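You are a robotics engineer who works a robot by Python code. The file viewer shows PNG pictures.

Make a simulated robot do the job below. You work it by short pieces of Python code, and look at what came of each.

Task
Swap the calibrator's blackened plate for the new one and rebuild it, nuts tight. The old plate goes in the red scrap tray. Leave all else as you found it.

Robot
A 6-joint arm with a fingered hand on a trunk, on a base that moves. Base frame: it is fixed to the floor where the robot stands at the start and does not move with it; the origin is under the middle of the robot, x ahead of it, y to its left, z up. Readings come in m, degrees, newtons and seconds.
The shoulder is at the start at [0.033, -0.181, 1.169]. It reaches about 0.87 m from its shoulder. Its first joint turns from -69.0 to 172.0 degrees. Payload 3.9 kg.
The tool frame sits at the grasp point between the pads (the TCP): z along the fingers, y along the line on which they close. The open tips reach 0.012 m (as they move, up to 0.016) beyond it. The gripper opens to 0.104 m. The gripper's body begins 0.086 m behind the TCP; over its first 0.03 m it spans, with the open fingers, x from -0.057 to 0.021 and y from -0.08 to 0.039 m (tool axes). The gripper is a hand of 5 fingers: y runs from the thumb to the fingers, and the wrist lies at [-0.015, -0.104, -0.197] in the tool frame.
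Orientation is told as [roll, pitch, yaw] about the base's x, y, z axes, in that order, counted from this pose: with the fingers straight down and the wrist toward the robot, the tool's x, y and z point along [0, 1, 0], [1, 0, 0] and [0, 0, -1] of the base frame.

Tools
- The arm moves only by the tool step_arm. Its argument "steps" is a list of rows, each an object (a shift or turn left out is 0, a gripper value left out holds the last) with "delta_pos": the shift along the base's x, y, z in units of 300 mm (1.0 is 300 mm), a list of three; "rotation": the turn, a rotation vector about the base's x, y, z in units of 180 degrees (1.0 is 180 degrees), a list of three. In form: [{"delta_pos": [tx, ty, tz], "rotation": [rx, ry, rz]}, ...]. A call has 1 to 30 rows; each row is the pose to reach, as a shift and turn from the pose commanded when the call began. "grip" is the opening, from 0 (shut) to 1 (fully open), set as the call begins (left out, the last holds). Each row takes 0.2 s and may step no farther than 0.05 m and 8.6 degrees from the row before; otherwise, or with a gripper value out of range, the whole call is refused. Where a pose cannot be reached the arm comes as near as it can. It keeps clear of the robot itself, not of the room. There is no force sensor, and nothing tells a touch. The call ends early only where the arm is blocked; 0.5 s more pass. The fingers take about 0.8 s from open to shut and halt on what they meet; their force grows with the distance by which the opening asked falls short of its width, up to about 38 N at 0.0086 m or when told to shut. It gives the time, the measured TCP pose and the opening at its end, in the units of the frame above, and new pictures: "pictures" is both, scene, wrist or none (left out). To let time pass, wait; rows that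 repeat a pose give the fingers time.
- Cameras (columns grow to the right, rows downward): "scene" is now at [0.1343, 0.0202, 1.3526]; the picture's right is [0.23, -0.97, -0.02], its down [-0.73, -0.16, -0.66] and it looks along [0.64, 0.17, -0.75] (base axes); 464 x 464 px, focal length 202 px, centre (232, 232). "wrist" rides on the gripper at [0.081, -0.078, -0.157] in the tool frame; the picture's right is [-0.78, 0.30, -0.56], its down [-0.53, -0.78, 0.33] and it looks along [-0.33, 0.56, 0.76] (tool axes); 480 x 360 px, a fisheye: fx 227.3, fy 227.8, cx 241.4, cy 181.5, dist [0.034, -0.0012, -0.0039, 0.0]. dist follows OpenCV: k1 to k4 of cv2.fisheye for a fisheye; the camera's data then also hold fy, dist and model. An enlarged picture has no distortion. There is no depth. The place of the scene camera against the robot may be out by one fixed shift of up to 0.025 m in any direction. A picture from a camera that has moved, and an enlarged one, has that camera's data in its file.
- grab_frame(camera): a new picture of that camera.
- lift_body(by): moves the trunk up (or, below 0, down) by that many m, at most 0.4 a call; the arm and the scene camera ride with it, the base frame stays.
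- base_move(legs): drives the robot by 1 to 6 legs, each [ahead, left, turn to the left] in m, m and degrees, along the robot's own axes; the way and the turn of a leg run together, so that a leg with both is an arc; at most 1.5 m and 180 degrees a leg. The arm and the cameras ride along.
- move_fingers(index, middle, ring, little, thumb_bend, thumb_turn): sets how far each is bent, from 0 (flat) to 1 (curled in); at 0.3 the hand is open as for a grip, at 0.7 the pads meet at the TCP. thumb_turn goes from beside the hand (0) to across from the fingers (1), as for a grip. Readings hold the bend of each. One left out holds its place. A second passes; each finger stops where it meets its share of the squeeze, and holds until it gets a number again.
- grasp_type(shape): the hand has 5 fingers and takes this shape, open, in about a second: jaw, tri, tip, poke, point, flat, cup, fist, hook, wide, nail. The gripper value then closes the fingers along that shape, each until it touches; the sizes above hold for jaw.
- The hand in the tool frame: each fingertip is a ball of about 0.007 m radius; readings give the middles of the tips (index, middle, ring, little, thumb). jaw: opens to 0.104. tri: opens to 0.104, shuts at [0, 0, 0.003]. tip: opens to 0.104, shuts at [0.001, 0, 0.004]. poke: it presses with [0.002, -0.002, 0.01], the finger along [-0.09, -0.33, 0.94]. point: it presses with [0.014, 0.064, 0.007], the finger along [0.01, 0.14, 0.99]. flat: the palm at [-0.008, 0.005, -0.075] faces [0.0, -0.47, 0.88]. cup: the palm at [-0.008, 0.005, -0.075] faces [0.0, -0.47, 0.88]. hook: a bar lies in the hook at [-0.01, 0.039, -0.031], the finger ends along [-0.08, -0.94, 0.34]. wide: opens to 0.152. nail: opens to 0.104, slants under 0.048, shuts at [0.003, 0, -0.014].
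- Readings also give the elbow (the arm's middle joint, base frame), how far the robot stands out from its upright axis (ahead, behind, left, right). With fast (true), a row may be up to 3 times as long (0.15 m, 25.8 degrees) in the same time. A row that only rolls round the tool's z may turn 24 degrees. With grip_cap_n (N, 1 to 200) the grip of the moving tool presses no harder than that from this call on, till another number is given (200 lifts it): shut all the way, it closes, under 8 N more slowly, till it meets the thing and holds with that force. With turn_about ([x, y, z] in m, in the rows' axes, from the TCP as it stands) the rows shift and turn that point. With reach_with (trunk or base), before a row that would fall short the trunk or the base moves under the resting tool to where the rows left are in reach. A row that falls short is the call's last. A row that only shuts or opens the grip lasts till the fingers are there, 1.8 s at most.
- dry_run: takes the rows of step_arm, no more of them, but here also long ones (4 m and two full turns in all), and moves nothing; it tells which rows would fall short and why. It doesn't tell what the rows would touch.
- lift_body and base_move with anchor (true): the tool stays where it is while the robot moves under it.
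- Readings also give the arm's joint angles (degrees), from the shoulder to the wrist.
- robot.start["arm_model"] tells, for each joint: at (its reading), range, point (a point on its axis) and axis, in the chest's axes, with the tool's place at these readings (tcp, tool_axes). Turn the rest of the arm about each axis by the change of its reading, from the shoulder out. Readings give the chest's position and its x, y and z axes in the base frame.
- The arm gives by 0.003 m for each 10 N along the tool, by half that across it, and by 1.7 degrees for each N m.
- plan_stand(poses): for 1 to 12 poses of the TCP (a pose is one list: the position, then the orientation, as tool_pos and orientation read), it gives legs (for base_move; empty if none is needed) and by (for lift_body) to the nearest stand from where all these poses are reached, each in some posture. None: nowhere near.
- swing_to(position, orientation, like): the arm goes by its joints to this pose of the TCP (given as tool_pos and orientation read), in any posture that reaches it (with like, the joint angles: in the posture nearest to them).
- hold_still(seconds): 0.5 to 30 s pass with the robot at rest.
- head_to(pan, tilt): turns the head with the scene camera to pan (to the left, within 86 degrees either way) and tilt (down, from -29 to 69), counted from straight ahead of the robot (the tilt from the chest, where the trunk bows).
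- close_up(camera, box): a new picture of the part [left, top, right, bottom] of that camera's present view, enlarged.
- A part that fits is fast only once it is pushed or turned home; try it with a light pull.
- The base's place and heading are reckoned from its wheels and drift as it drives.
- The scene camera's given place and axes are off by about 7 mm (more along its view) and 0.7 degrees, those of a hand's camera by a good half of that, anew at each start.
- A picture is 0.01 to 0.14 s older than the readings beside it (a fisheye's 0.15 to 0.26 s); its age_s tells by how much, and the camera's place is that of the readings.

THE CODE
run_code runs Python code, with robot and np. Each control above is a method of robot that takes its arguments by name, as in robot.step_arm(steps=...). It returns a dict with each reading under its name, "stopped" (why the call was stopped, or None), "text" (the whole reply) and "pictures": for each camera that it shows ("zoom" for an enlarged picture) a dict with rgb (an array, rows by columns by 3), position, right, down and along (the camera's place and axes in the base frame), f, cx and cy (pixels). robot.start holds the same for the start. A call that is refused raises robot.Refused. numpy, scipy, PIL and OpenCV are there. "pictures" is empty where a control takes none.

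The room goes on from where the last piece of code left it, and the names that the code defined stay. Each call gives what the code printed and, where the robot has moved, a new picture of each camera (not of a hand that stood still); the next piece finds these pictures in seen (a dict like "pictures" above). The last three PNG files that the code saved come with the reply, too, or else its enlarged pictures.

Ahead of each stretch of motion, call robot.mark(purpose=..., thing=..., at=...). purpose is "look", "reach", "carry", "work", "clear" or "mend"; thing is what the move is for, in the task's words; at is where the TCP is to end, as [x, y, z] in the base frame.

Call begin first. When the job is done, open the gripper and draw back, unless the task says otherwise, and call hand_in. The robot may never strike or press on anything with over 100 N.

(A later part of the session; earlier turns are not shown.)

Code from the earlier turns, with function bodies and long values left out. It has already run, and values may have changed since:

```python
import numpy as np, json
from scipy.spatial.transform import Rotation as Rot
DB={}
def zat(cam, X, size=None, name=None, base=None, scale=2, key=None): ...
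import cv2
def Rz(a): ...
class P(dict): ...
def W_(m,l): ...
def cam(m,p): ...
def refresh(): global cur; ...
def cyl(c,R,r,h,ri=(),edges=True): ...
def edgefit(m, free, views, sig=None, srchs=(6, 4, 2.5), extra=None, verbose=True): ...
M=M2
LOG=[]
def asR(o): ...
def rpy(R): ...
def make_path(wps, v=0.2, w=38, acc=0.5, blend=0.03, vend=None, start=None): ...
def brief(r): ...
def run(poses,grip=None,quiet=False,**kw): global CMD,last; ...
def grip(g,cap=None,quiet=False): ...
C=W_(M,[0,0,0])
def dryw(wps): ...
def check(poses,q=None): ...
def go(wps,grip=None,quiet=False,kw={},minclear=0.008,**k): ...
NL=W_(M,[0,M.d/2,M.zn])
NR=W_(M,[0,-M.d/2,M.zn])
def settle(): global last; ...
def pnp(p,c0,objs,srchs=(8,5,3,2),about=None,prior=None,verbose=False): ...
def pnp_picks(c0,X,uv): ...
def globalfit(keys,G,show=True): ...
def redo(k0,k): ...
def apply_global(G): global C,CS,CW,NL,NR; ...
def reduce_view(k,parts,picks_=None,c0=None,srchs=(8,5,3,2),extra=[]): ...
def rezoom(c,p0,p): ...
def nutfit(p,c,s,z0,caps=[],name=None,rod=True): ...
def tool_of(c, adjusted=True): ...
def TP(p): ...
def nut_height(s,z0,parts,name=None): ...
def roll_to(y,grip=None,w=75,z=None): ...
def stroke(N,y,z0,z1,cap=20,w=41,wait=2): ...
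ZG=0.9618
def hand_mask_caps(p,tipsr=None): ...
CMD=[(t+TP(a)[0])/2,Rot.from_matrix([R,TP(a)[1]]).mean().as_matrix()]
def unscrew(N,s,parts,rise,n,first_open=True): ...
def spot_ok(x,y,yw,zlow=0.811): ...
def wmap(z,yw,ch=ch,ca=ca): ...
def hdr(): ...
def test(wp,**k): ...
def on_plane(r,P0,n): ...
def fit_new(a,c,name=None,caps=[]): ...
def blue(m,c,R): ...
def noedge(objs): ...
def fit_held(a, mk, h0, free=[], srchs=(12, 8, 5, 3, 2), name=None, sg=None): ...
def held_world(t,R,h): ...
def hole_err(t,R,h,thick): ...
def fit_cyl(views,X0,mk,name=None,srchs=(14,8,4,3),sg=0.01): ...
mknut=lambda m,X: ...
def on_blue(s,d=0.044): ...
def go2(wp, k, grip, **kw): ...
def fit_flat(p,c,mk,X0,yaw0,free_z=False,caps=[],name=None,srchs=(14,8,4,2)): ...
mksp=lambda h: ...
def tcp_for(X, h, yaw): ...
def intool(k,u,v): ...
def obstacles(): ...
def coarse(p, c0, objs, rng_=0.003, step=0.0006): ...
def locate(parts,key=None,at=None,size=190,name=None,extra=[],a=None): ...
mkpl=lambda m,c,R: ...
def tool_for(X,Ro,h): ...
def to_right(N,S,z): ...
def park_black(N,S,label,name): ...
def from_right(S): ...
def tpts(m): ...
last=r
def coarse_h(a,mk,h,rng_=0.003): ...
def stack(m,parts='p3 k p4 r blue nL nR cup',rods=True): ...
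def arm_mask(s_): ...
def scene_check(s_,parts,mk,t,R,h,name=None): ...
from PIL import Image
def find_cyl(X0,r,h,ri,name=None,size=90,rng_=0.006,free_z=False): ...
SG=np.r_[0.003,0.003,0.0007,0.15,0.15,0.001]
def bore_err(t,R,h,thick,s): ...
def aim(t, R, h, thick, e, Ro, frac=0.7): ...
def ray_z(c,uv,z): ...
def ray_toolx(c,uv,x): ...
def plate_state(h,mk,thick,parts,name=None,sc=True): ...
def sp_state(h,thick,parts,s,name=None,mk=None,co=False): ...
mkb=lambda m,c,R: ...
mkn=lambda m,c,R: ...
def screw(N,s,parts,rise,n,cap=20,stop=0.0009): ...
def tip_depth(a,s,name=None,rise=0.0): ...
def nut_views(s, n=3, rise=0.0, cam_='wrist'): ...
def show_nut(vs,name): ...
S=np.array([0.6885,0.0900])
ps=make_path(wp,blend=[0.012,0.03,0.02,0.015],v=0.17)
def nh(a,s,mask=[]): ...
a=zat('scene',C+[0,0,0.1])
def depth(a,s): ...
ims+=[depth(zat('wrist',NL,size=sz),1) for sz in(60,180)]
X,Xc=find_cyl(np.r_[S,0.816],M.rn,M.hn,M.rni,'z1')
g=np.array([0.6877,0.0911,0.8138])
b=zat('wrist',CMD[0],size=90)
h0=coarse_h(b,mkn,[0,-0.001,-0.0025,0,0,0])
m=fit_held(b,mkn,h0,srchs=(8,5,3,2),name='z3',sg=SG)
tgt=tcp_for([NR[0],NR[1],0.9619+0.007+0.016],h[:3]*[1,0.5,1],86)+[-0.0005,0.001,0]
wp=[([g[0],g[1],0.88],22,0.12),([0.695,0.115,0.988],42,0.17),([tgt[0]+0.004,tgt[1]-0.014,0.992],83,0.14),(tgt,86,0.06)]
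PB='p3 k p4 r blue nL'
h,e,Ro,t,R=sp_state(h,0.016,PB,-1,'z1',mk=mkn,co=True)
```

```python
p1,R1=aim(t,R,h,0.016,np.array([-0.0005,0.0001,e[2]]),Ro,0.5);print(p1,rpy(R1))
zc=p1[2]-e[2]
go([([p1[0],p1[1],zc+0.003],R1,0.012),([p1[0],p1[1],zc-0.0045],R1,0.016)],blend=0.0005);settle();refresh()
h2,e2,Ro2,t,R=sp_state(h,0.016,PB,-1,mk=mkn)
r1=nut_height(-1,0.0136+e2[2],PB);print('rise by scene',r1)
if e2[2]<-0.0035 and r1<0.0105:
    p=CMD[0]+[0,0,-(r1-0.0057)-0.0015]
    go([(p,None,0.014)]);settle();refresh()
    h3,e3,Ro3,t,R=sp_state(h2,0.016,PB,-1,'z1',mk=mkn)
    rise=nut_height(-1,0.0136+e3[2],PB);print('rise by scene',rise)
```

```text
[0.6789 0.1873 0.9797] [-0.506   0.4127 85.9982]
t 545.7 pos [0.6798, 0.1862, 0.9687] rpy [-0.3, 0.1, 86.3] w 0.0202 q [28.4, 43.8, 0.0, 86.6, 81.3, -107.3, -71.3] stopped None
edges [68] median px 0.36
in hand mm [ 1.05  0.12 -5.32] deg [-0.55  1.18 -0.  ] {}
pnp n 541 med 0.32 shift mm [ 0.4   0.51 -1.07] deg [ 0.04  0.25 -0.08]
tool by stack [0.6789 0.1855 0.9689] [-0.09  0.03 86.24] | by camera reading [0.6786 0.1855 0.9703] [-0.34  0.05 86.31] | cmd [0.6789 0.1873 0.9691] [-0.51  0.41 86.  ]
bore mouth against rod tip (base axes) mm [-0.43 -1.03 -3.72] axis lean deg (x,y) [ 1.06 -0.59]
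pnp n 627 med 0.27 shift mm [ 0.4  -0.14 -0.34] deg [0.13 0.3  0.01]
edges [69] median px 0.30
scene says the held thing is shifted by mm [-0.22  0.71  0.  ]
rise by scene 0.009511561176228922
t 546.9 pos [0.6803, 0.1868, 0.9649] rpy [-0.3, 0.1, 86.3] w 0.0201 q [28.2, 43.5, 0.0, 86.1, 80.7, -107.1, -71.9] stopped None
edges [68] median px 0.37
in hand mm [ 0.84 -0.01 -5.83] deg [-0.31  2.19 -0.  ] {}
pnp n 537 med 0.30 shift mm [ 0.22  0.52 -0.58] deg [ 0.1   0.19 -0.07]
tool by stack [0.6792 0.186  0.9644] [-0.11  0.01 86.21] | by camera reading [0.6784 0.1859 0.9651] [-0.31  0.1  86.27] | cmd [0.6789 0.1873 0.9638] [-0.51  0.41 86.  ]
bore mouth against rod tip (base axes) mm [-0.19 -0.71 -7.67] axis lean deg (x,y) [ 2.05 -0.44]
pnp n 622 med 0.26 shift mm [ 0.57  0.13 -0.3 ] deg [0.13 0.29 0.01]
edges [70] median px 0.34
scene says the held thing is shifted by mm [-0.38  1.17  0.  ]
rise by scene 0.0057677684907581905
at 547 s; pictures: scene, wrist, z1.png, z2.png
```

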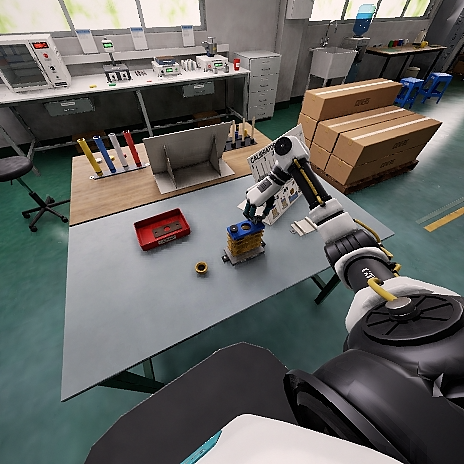

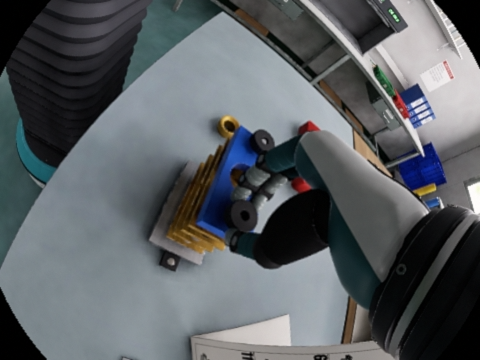

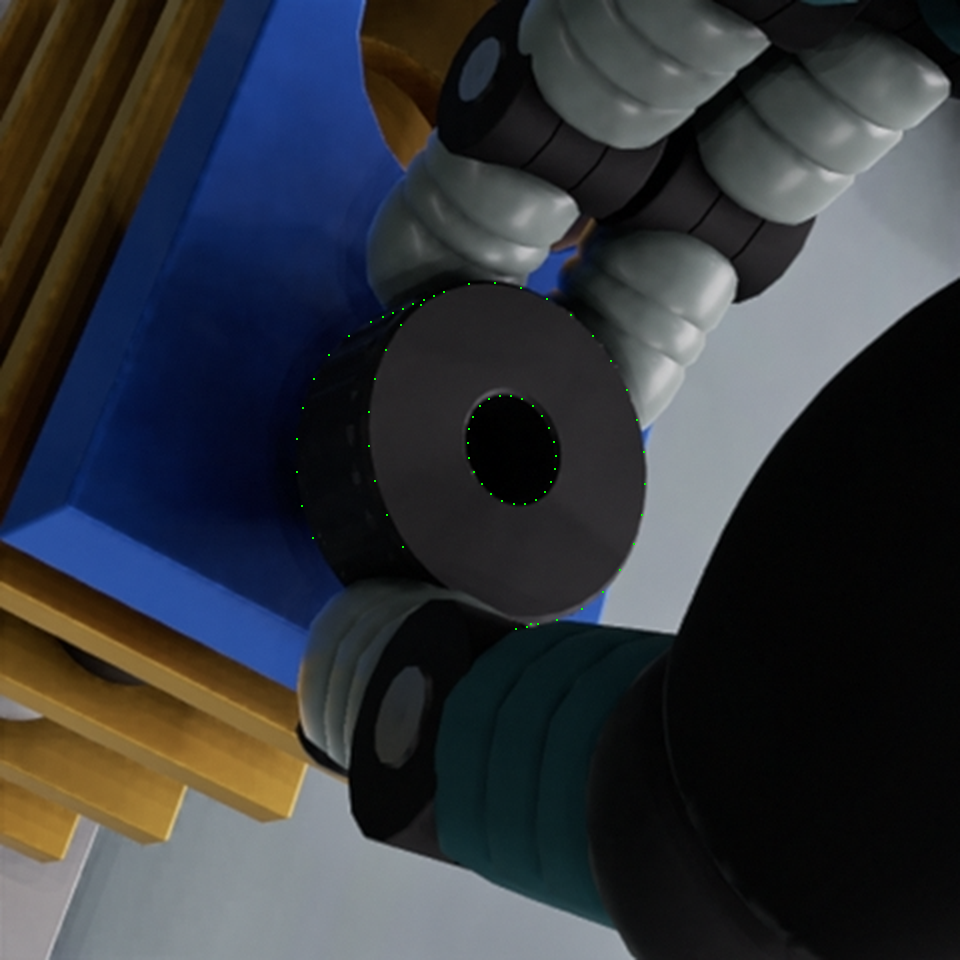

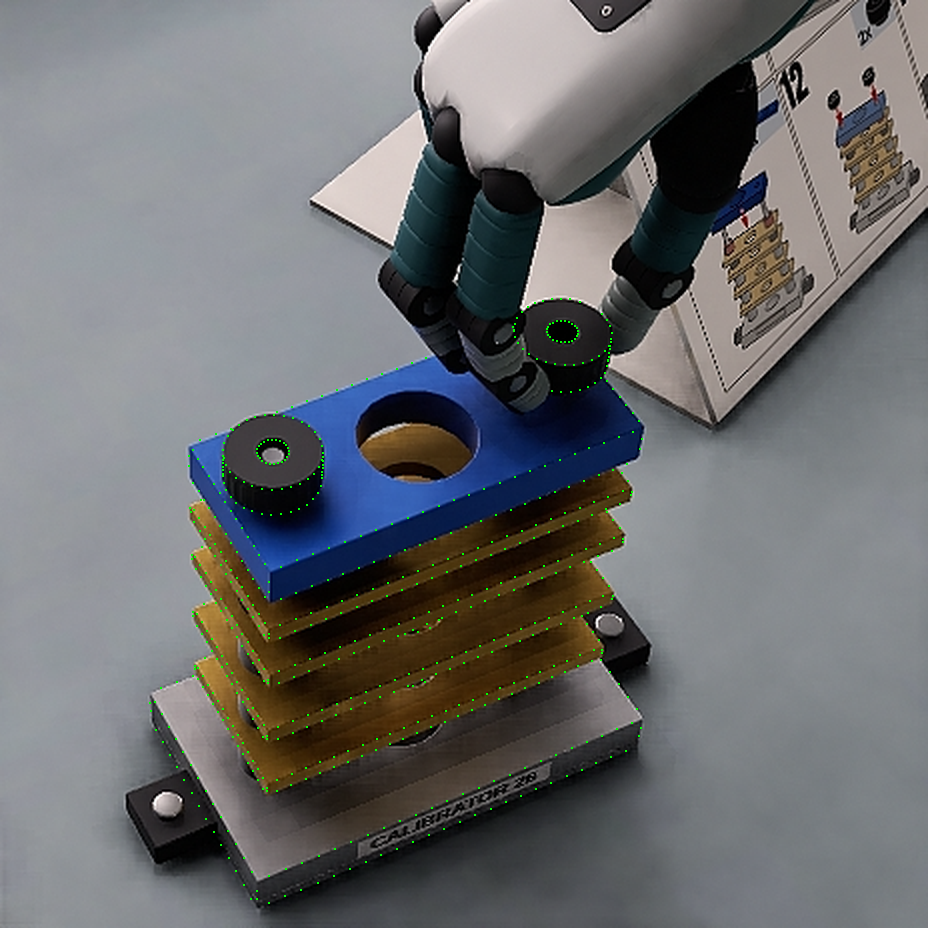

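```python
Y0,Y1=-82,88
robot.mark(purpose='work',thing='right nut',at=[NR[0],NR[1],0.9618])
z0=CMD[0][2];off=np.array([0.0,0.0006,0])
wp=[]
for i,y in enumerate(np.linspace(86,Y0,7)[1:]):
    f=(i+1)/6;Rr=asR(y)@Rot.from_rotvec((1-f)*Rot.from_matrix(asR(86).T@CMD[1]).as_rotvec()).as_matrix()
    pp=NR+off-Rr@np.array([0.0007,0.0,0]);pp[2]=z0-0.0006*f;wp.append((pp,Rr))
print(test(wp,w=41,blend=0))
go(wp,w=41,blend=0,kw={'grip_cap_n':16},minclear=0.004)
roll_to(Y1,grip=0.40);brief(last);refresh()
new=nut_height(-1,rise-0.0006,PB,'z2');print('rise',rise,new)
NRc=NR+[0,0.0006,0]
if new<rise-0.0002: rise=screw(NRc,-1,PB,new,3)
else: rise=new
```

```text
('every row is in reach', {'margin': 3.5, 'maxstep': 10.7, 'n': 23, 'q': [22.0, 11.0, 0.0, 98.0, -29.0, -111.0, 69.0], 'stack': (0.059, 'palm'), 'table': (0.16, 'upper'), 'card': (0.114, 'palm'), 'rodL': (0.077, 'palm'), 'rodR': (0.046, 'palm')})
t 552.4 pos [0.6781, 0.1881, 0.9633] rpy [-0.1, 0.0, -81.9] w 0.02 q [22.4, 10.4, 0.0, 98.7, -29.2, -111.9, 68.4] stopped None
t 556.3 pos [0.6767, 0.1853, 0.9633] rpy [0.2, -0.3, 88.2] w 0.0426 q [28.8, 43.1, 0.0, 85.2, 80.9, -108.7, -73.5] stopped None
rise 0.0057677684907581905 0.005216754249998401
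t 561.7 pos [0.6802, 0.1874, 0.9671] [0.5, 0.2, -81.9] w 0.0195 rise 4.57 (-0.64)
t 571.6 pos [0.6815, 0.1877, 0.9662] [0.6, 0.0, -82.0] w 0.0183 rise 4.00 (-0.57)
t 580.9 pos [0.6795, 0.1884, 0.9643] [0.5, 0.0, -82.2] w 0.0194 rise 3.50 (-0.51)
at 584 s; pictures: scene, wrist, z2.png
```

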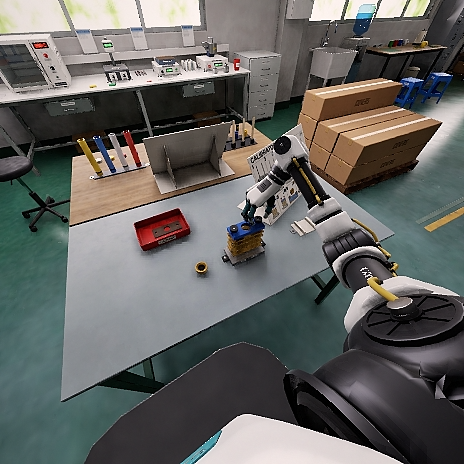

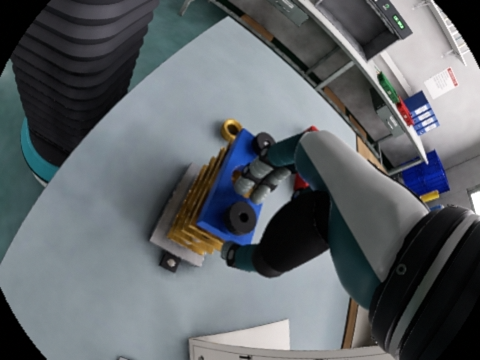

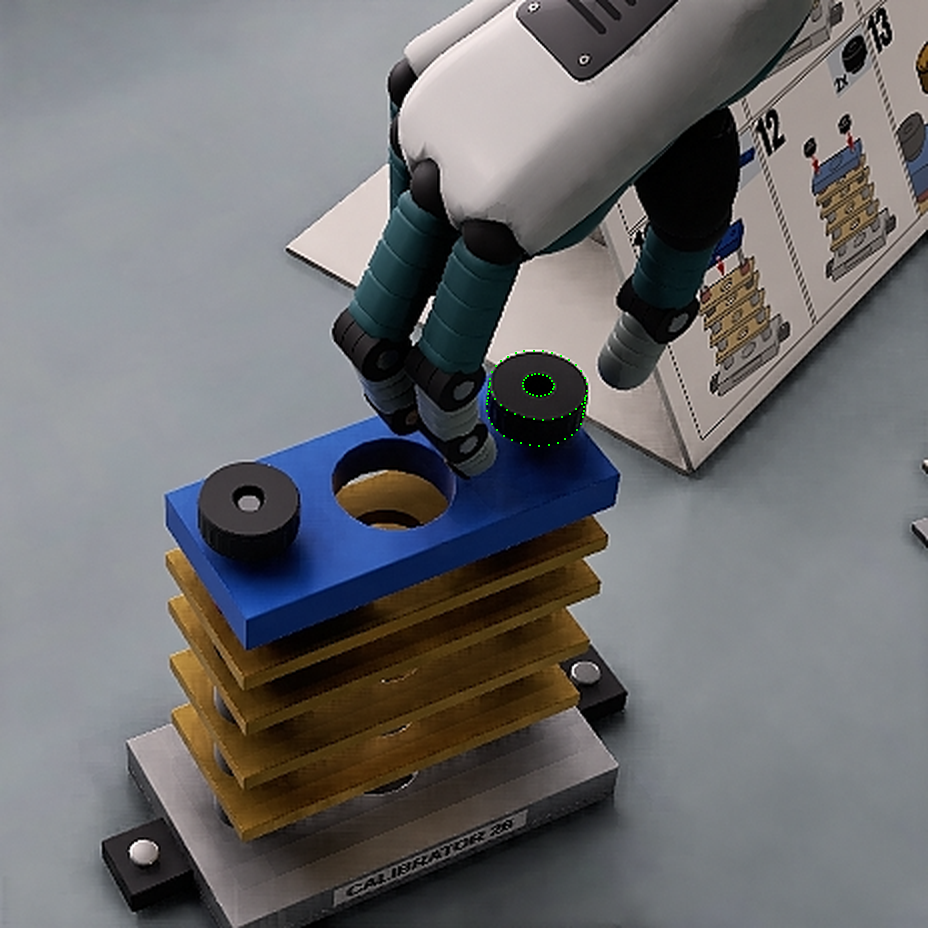

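```python
rise=screw(NRc,-1,PB,rise-0.0,4,stop=0.0013)
for l in LOG[-2:]: print(l['orientation'],l['fingertips'])
R0w=nut_views(-1);R0s=nut_views(-1,cam_='scene');show_nut([R0w,R0s],'z1')
_=depth(zat('wrist',NR,size=60),-1)
```

```text
t 590.6 pos [0.6782, 0.1866, 0.9652] [0.1, 0.1, -82.1] w 0.0177 rise 2.77 (-0.72)
t 600.4 pos [0.6784, 0.1888, 0.9635] [0.3, 0.0, -82.1] w 0.0187 rise 2.21 (-0.57)
t 610.1 pos [0.6781, 0.1879, 0.9636] [0.4, 0.0, -82.0] w 0.0166 rise 1.66 (-0.55)
t 619.7 pos [0.6814, 0.1874, 0.9628] [0.7, -0.2, -81.7] w 0.0174 rise 1.00 (-0.65)
[0.7, -0.2, -81.7] [[0.009, 0.015, 0.004], [-0.0091, 0.0149, 0.0044], [-0.0244, -0.0039, -0.066], [-0.0364, -0.0053, -0.0705], [0.0008, -0.0189, 0.0025]]
[0.1, -0.1, 88.3] [[0.0087, 0.0274, 0.0032], [-0.009, 0.0268, 0.0039], [-0.0252, -0.0076, -0.0546], [-0.0366, -0.0087, -0.0619], [-0.0002, -0.0285, 0.0027]]
tip [122.7 163.6] 58.3 bore [164.3 157.9] 91.8 depth mm 2.74
at 623 s; pictures: scene, wrist, z2.png, z1.png
```

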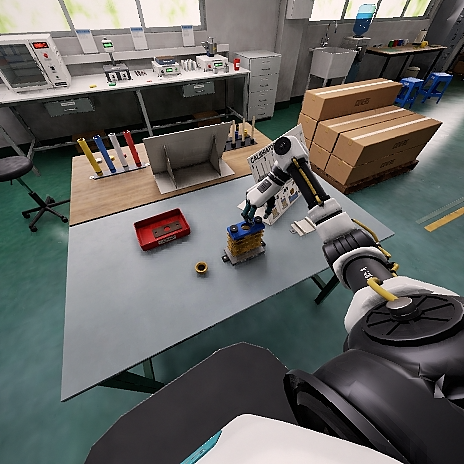

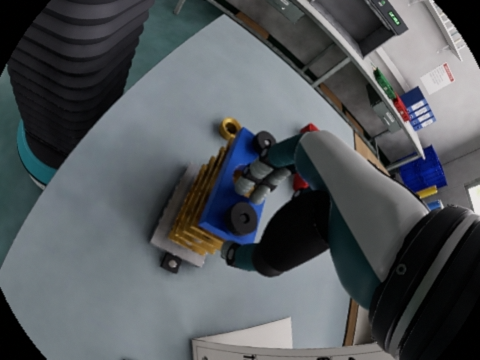

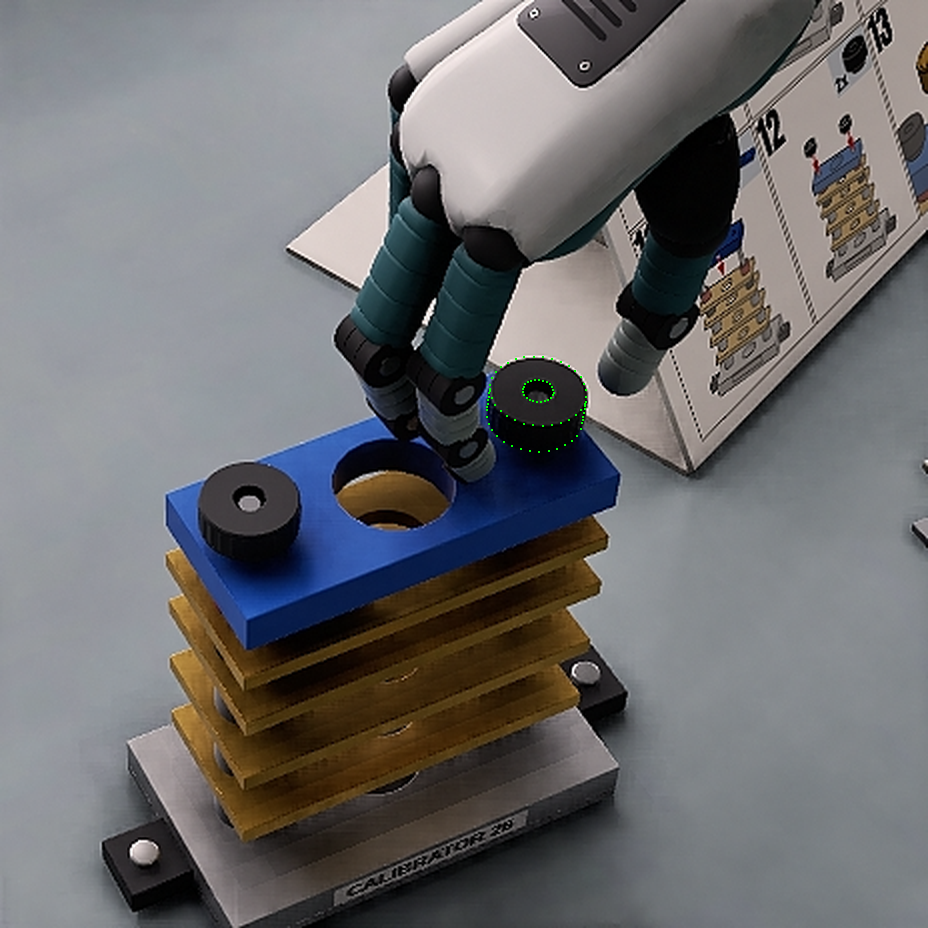

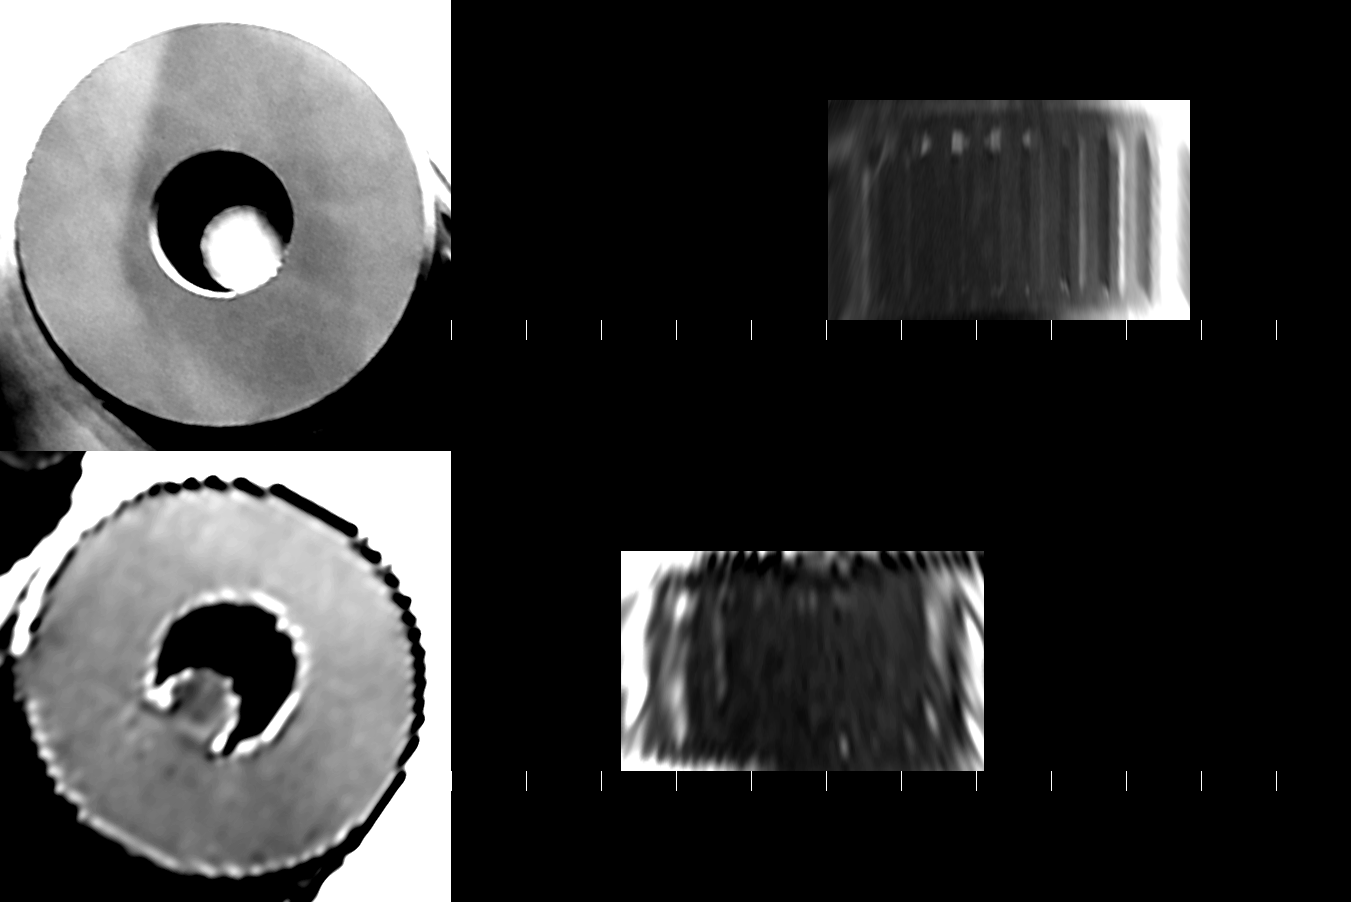

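```python
r=stroke(NRc,Y1-120,ZG+0.0004,ZG-0.0001,cap=200,w=35,wait=3);print(r['orientation'],r['tool_pos'],r['fingertips'],r['gripper_width'])
refresh();R1w=nut_views(-1);_=depth(zat('wrist',NR,size=60),-1)
r=run(make_path([(CMD[0],Y1-120-22.5)],w=25),quiet=True);print(r['orientation'],r['tool_pos'],r['fingertips'],r['gripper_width'])
refresh();R2w=nut_views(-1);_=depth(zat('wrist',NR,size=60),-1);show_nut([R1w,R2w],'z1');b=zat('wrist',CMD[0],size=80,name='z2')
```

```text
[0.6, -0.3, -32.0] [0.6792, 0.1891, 0.9615] [[0.0069, 0.0155, 0.0037], [-0.013, 0.0131, 0.0024], [-0.0253, -0.004, -0.066], [-0.0375, -0.0048, -0.0707], [0.0005, -0.0166, 0.002]] 0.0148
tip [127.3 154.4] 59.5 bore [160.1 160.2] 91.9 depth mm 2.15
[0.5, -0.4, -54.2] [0.6806, 0.1882, 0.9613] [[0.0069, 0.0155, 0.0037], [-0.0134, 0.0154, 0.0032], [-0.0253, -0.004, -0.066], [-0.0375, -0.0048, -0.0707], [-0.0029, -0.0165, 0.0025]] 0.0149
tip [130.1 159.4] 59.0 bore [160.2 164.5] 90.9 depth mm 1.98
at 630 s; pictures: scene, wrist, z1.png, z2.png
```

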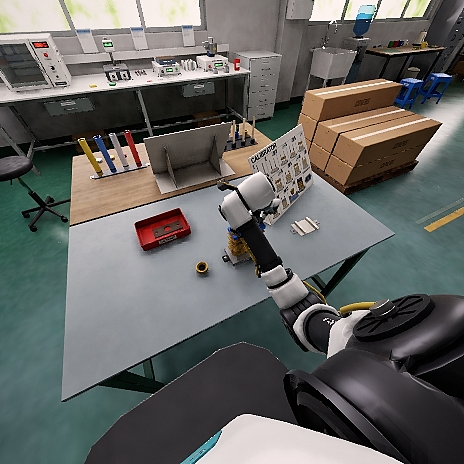

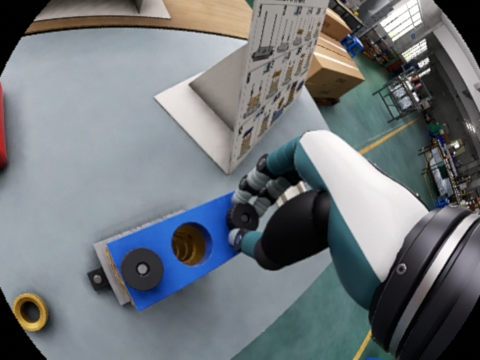

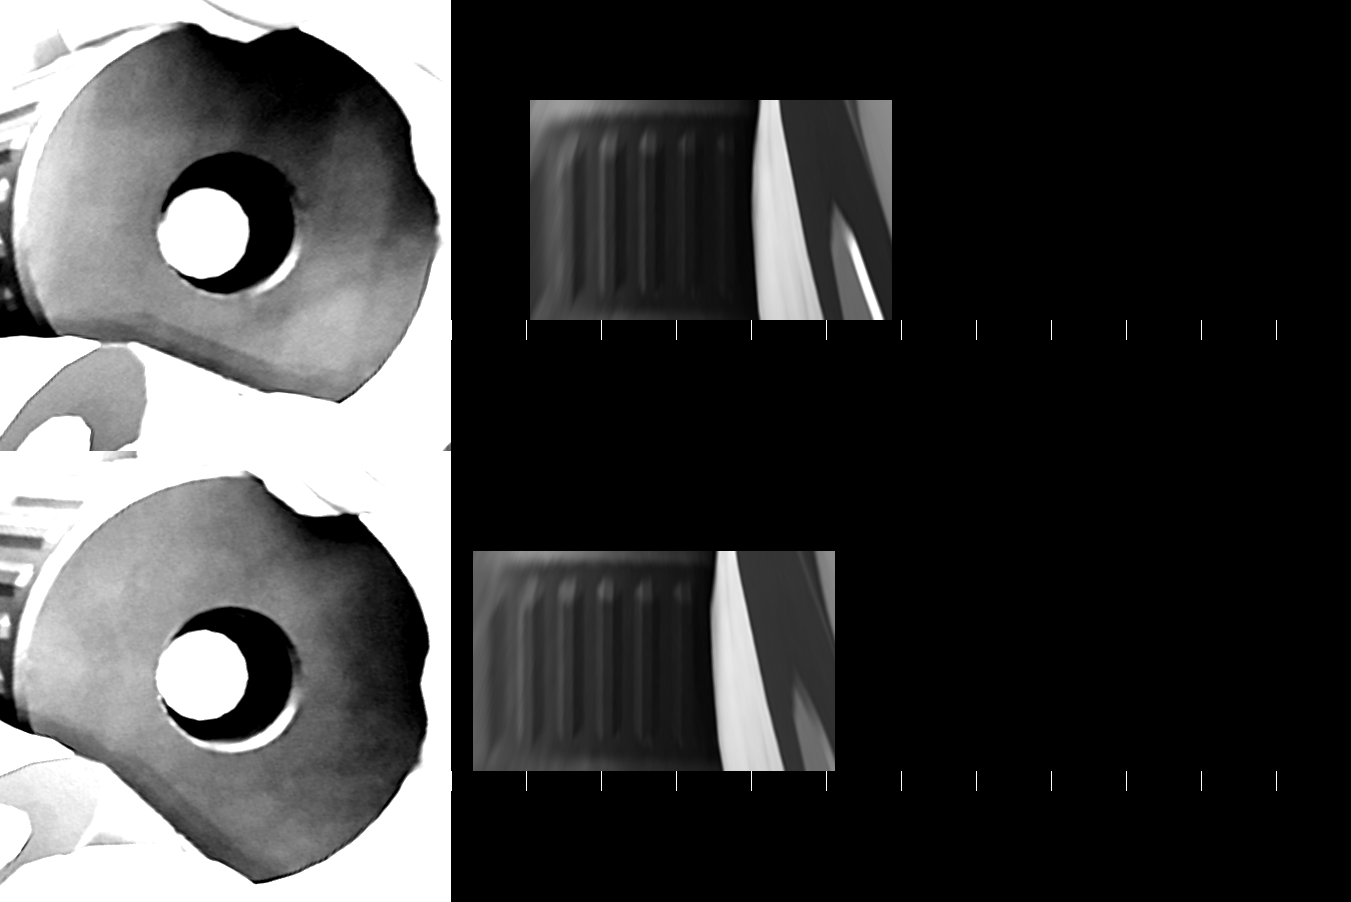

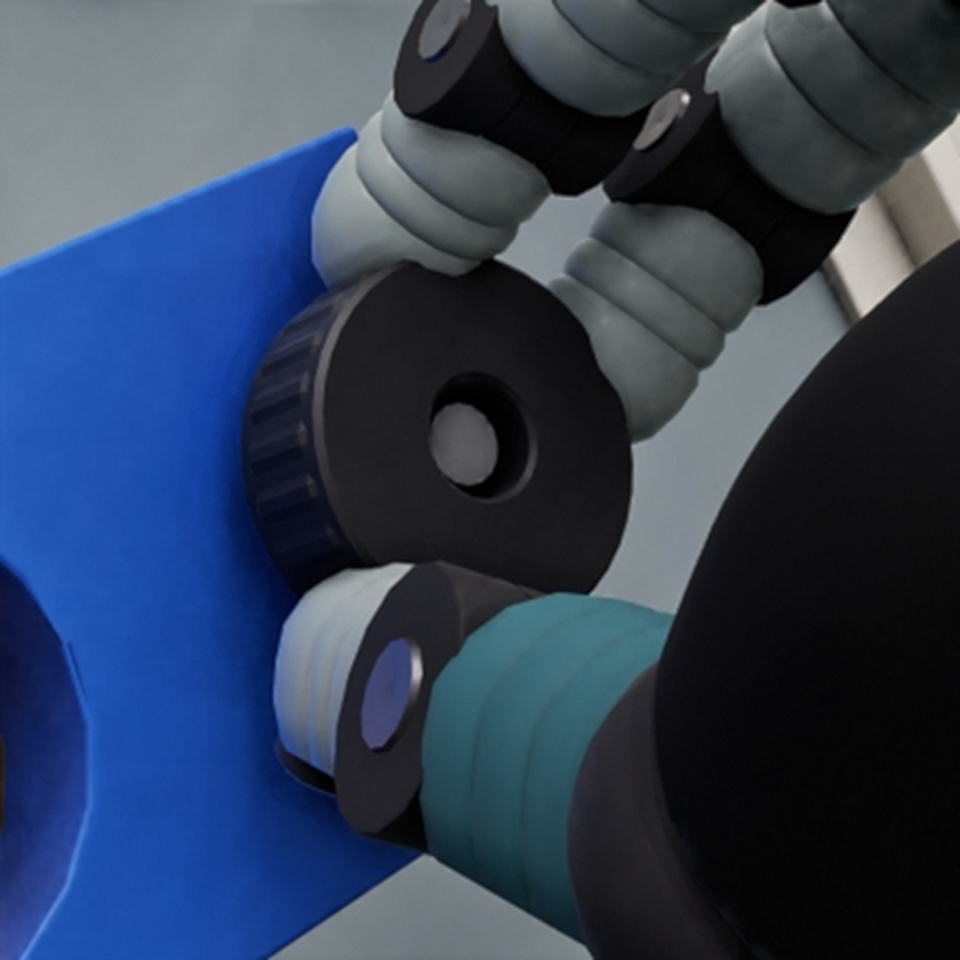

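```python
r=run(make_path([(CMD[0],Y1-120-22.5-12)],w=25),quiet=True);print(r['orientation'],r['tool_pos'],r['fingertips'],r['gripper_width'])
refresh();R3w=nut_views(-1);_=depth(zat('wrist',NR,size=60),-1);show_nut([R2w,R3w],'z1');b=zat('wrist',CMD[0],size=80,name='z2')
```

```text
[0.6, 0.3, -66.2] [0.6796, 0.1884, 0.962] [[0.0106, 0.0123, 0.0027], [-0.0139, 0.0142, 0.0031], [-0.0253, -0.004, -0.066], [-0.0375, -0.0048, -0.0707], [-0.0063, -0.0171, 0.0019]] 0.0141
tip [130.1 158.4] 59.5 bore [160.1 163.5] 91.9 depth mm 2.00
at 632 s; pictures: scene, wrist, z1.png, z2.png
```

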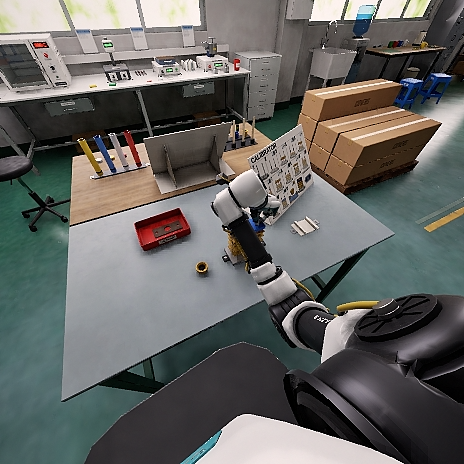

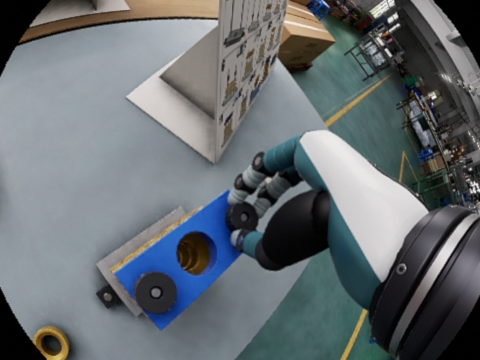

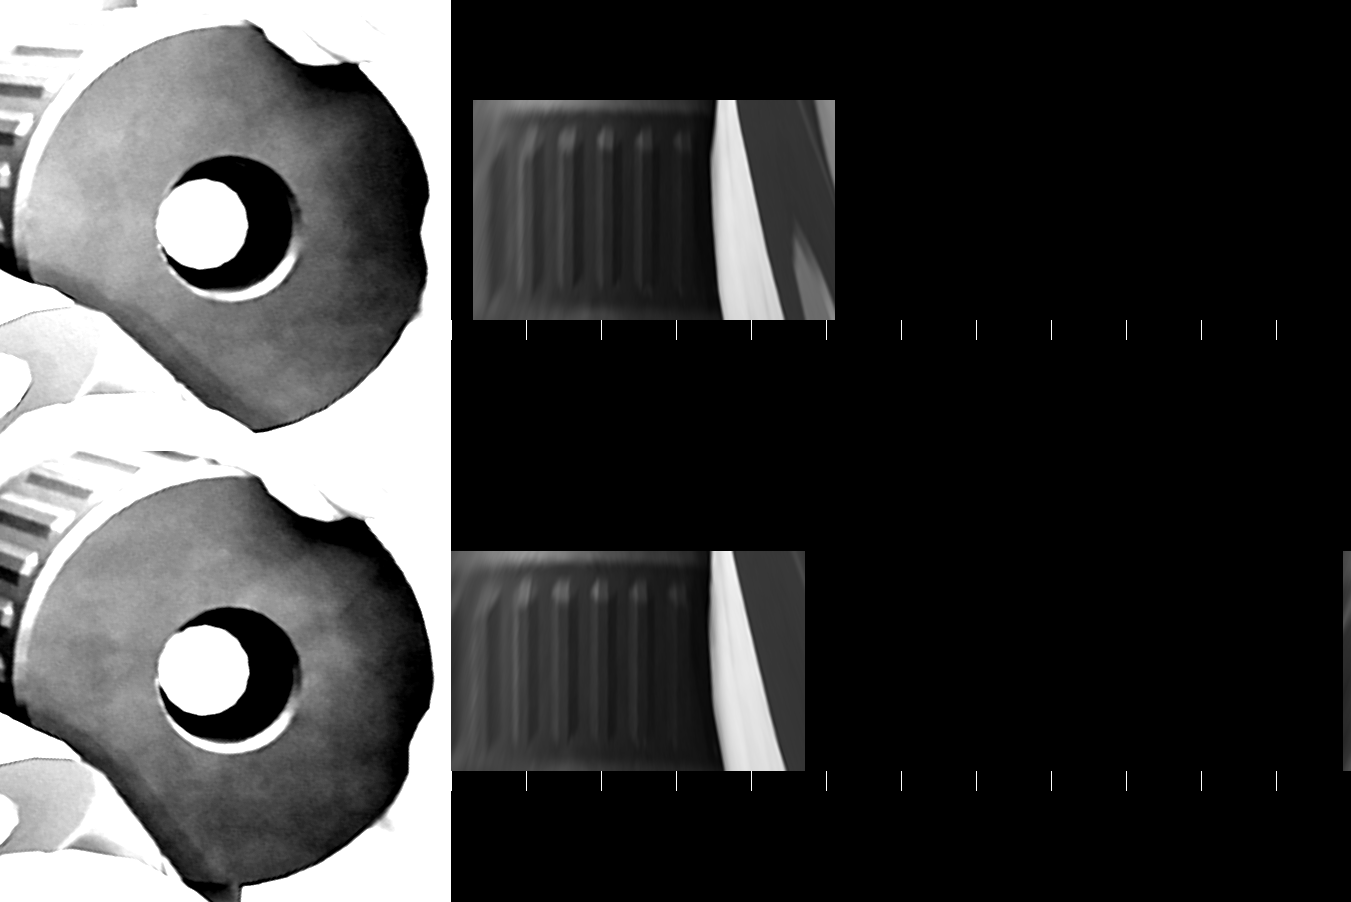

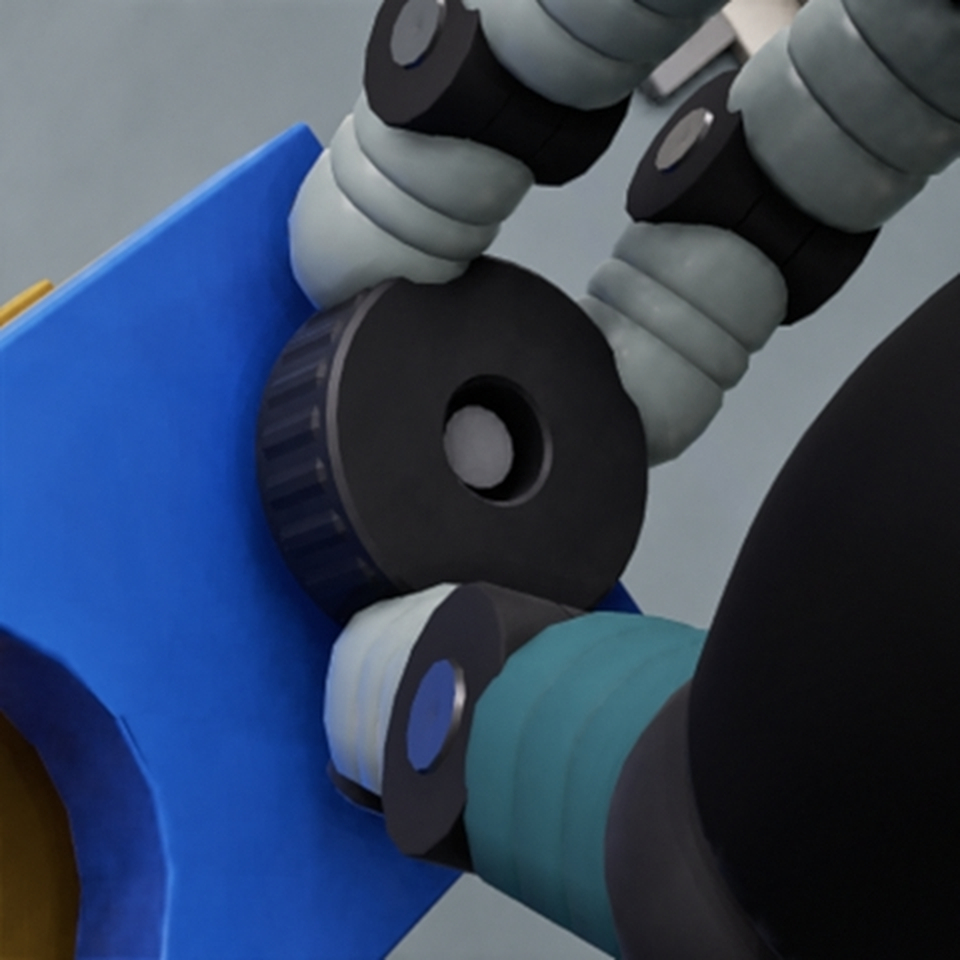

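```python
r=run(make_path([(CMD[0],-80)],w=25),quiet=True);print(r['orientation'],r['tool_pos'],r['fingertips'],r['gripper_width'])
refresh();R4w=nut_views(-1);_=depth(zat('wrist',NR,size=60),-1);show_nut([R2w,R3w,R4w],'z1');b=zat('wrist',CMD[0],size=80,name='z2')
```

```text
[0.6, 0.1, -79.8] [0.6802, 0.1888, 0.9623] [[0.0105, 0.0126, 0.0024], [-0.0139, 0.0142, 0.0031], [-0.0253, -0.004, -0.066], [-0.0375, -0.0048, -0.0707], [-0.0063, -0.0171, 0.0019]] 0.014
tip [130.6 160.2] 59.5 bore [159.5 164.2] 91.2 depth mm 1.92
at 633 s; pictures: scene, wrist, z1.png, z2.png
```

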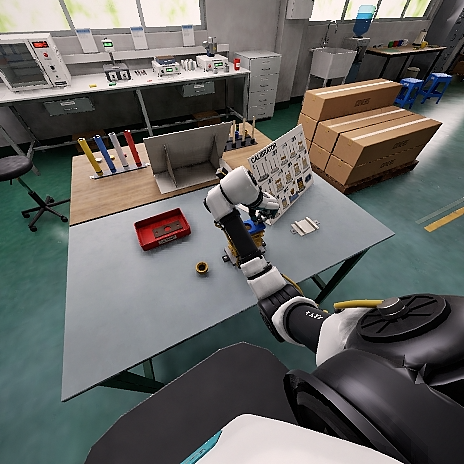

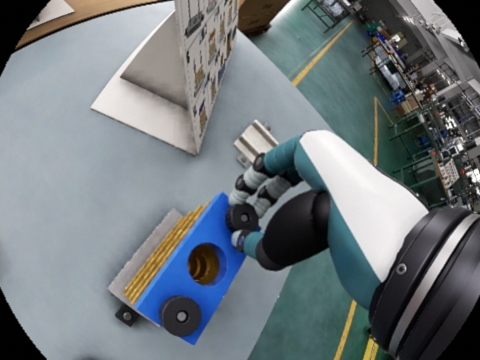

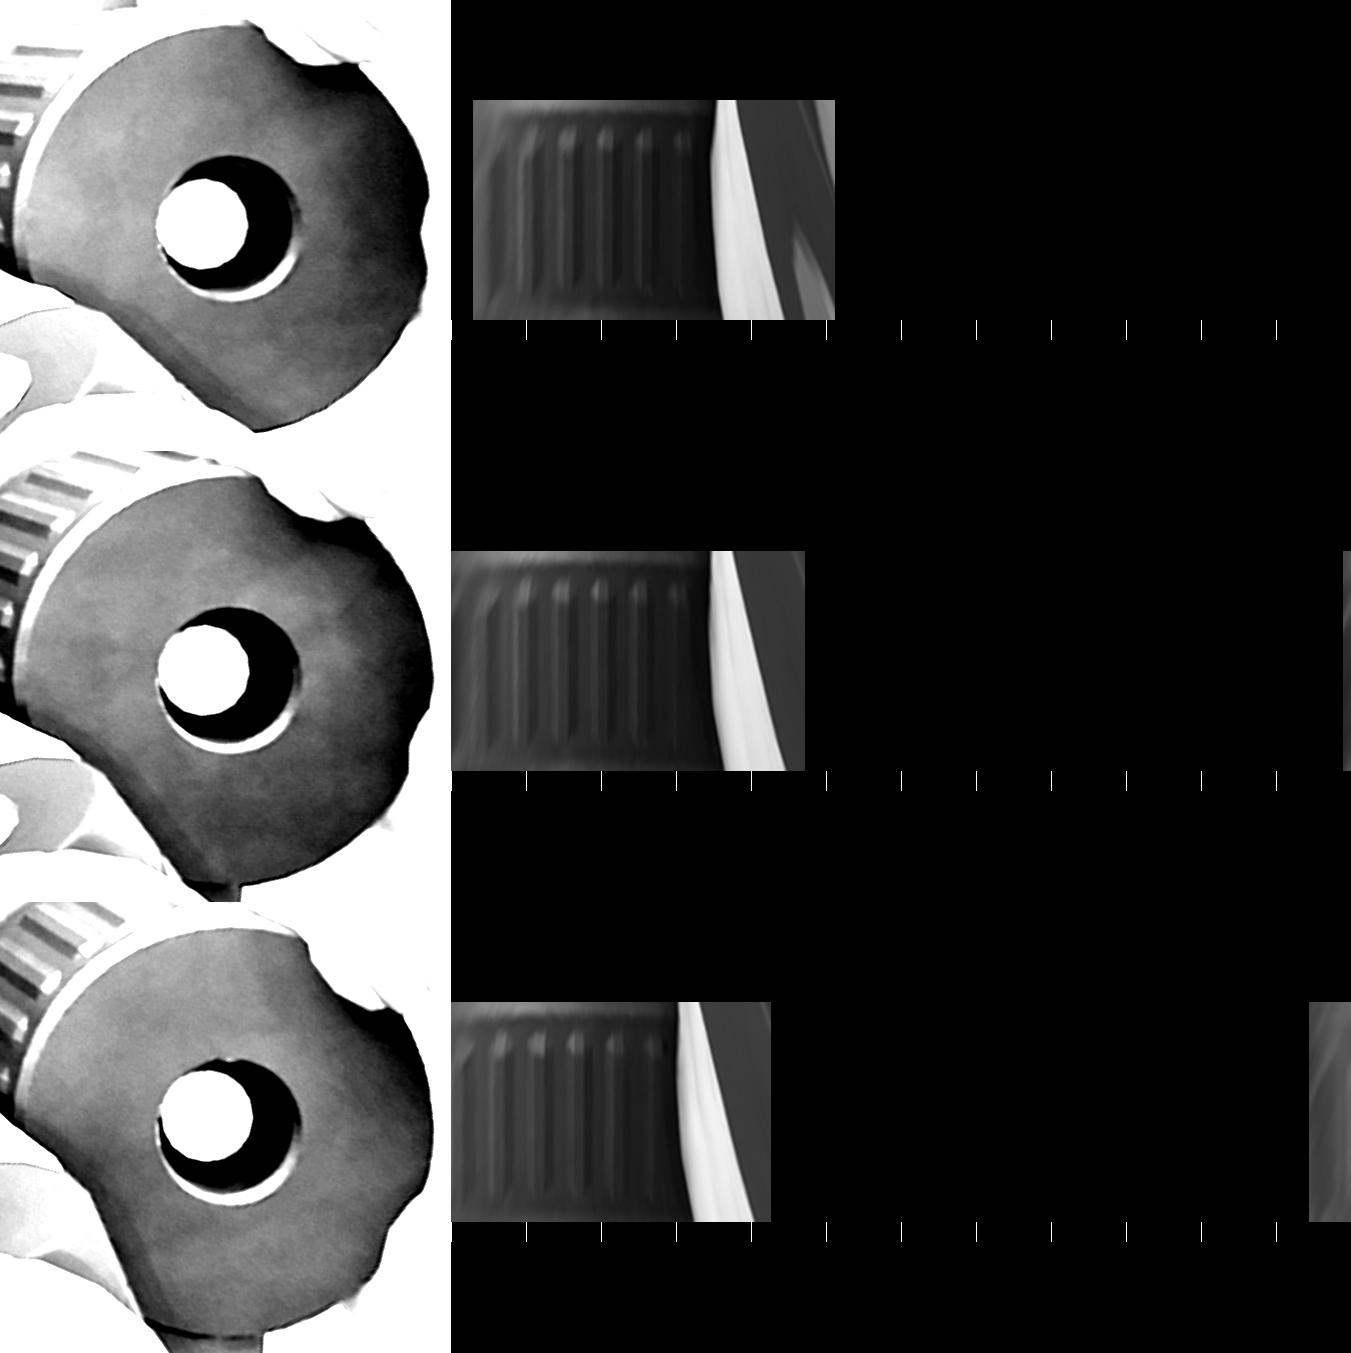

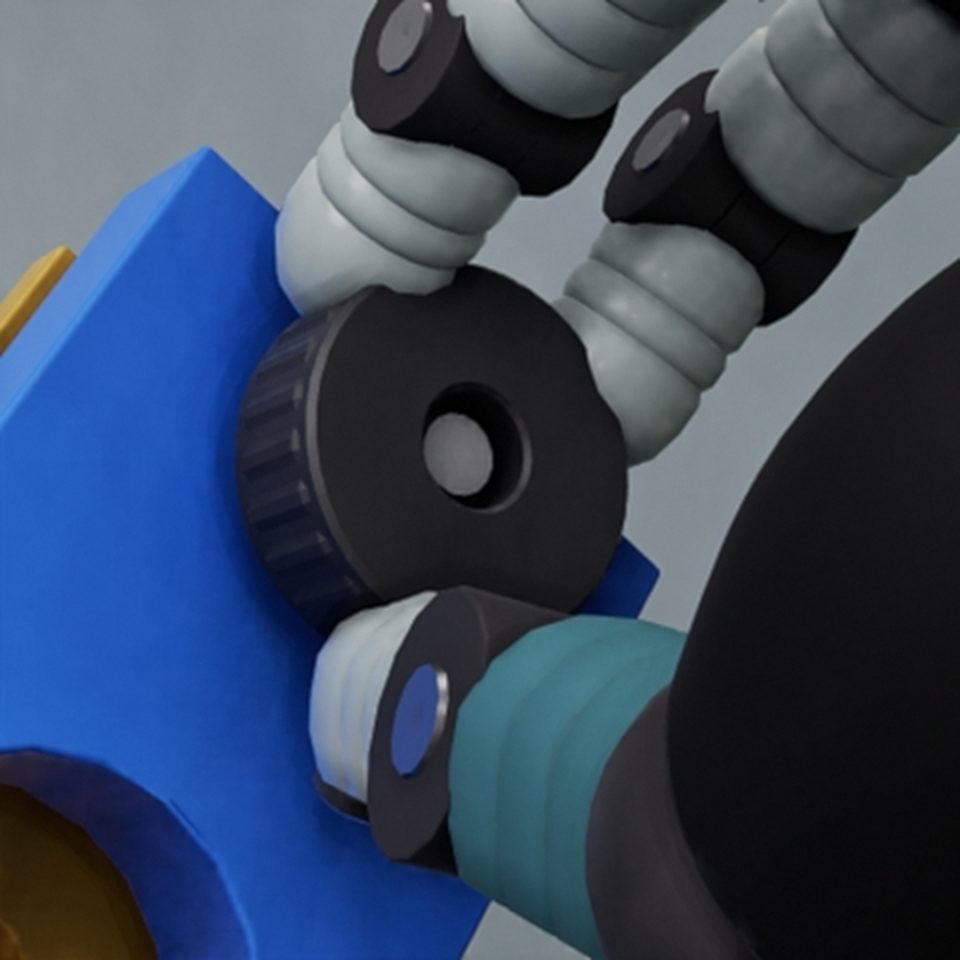

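```python
for sz in (205,205,180,120,60):
    a=zat('wrist',NR+[0,0.02,0],size=sz);print(round(a['f']),end=' ');_=depth(a,-1)
_=depth(DB['w13'],-1)
for k in ('w12','w11','w11n'):
    print(k,end=' ');_=depth(DB[k],1)
```

```text
418 tip [133.7 159. ] 60.5 bore [160.4 163.3] 90.1 depth mm 1.78
418 tip [133.6 159. ] 60.4 bore [160.4 163.4] 90.1 depth mm 1.78
500 tip [133.3 158.6] 60.7 bore [160.4 162.4] 90.0 depth mm 1.82
818 tip [132.1 158.9] 60.1 bore [160.6 163.4] 90.9 depth mm 1.90
1700 tip [130.9 159. ] 59.4 bore [160.  163.3] 91.2 depth mm 1.94
tip [132.3 155.6] 60.2 bore [161.  160.1] 89.2 depth mm 1.94
w12 tip [123.2 152.7] 59.1 bore [160.7 158.7] 90.5 depth mm 2.52
w11 tip [122.8 158.6] 59.6 bore [167.5 154. ] 90.9 depth mm 2.93
w11n tip [114.8 159.4] 58.6 bore [162.  154.3] 92.7 depth mm 3.09
at 633 s; pictures: 1137_zoom.png, 1138_zoom.png, 1139_zoom.png
```

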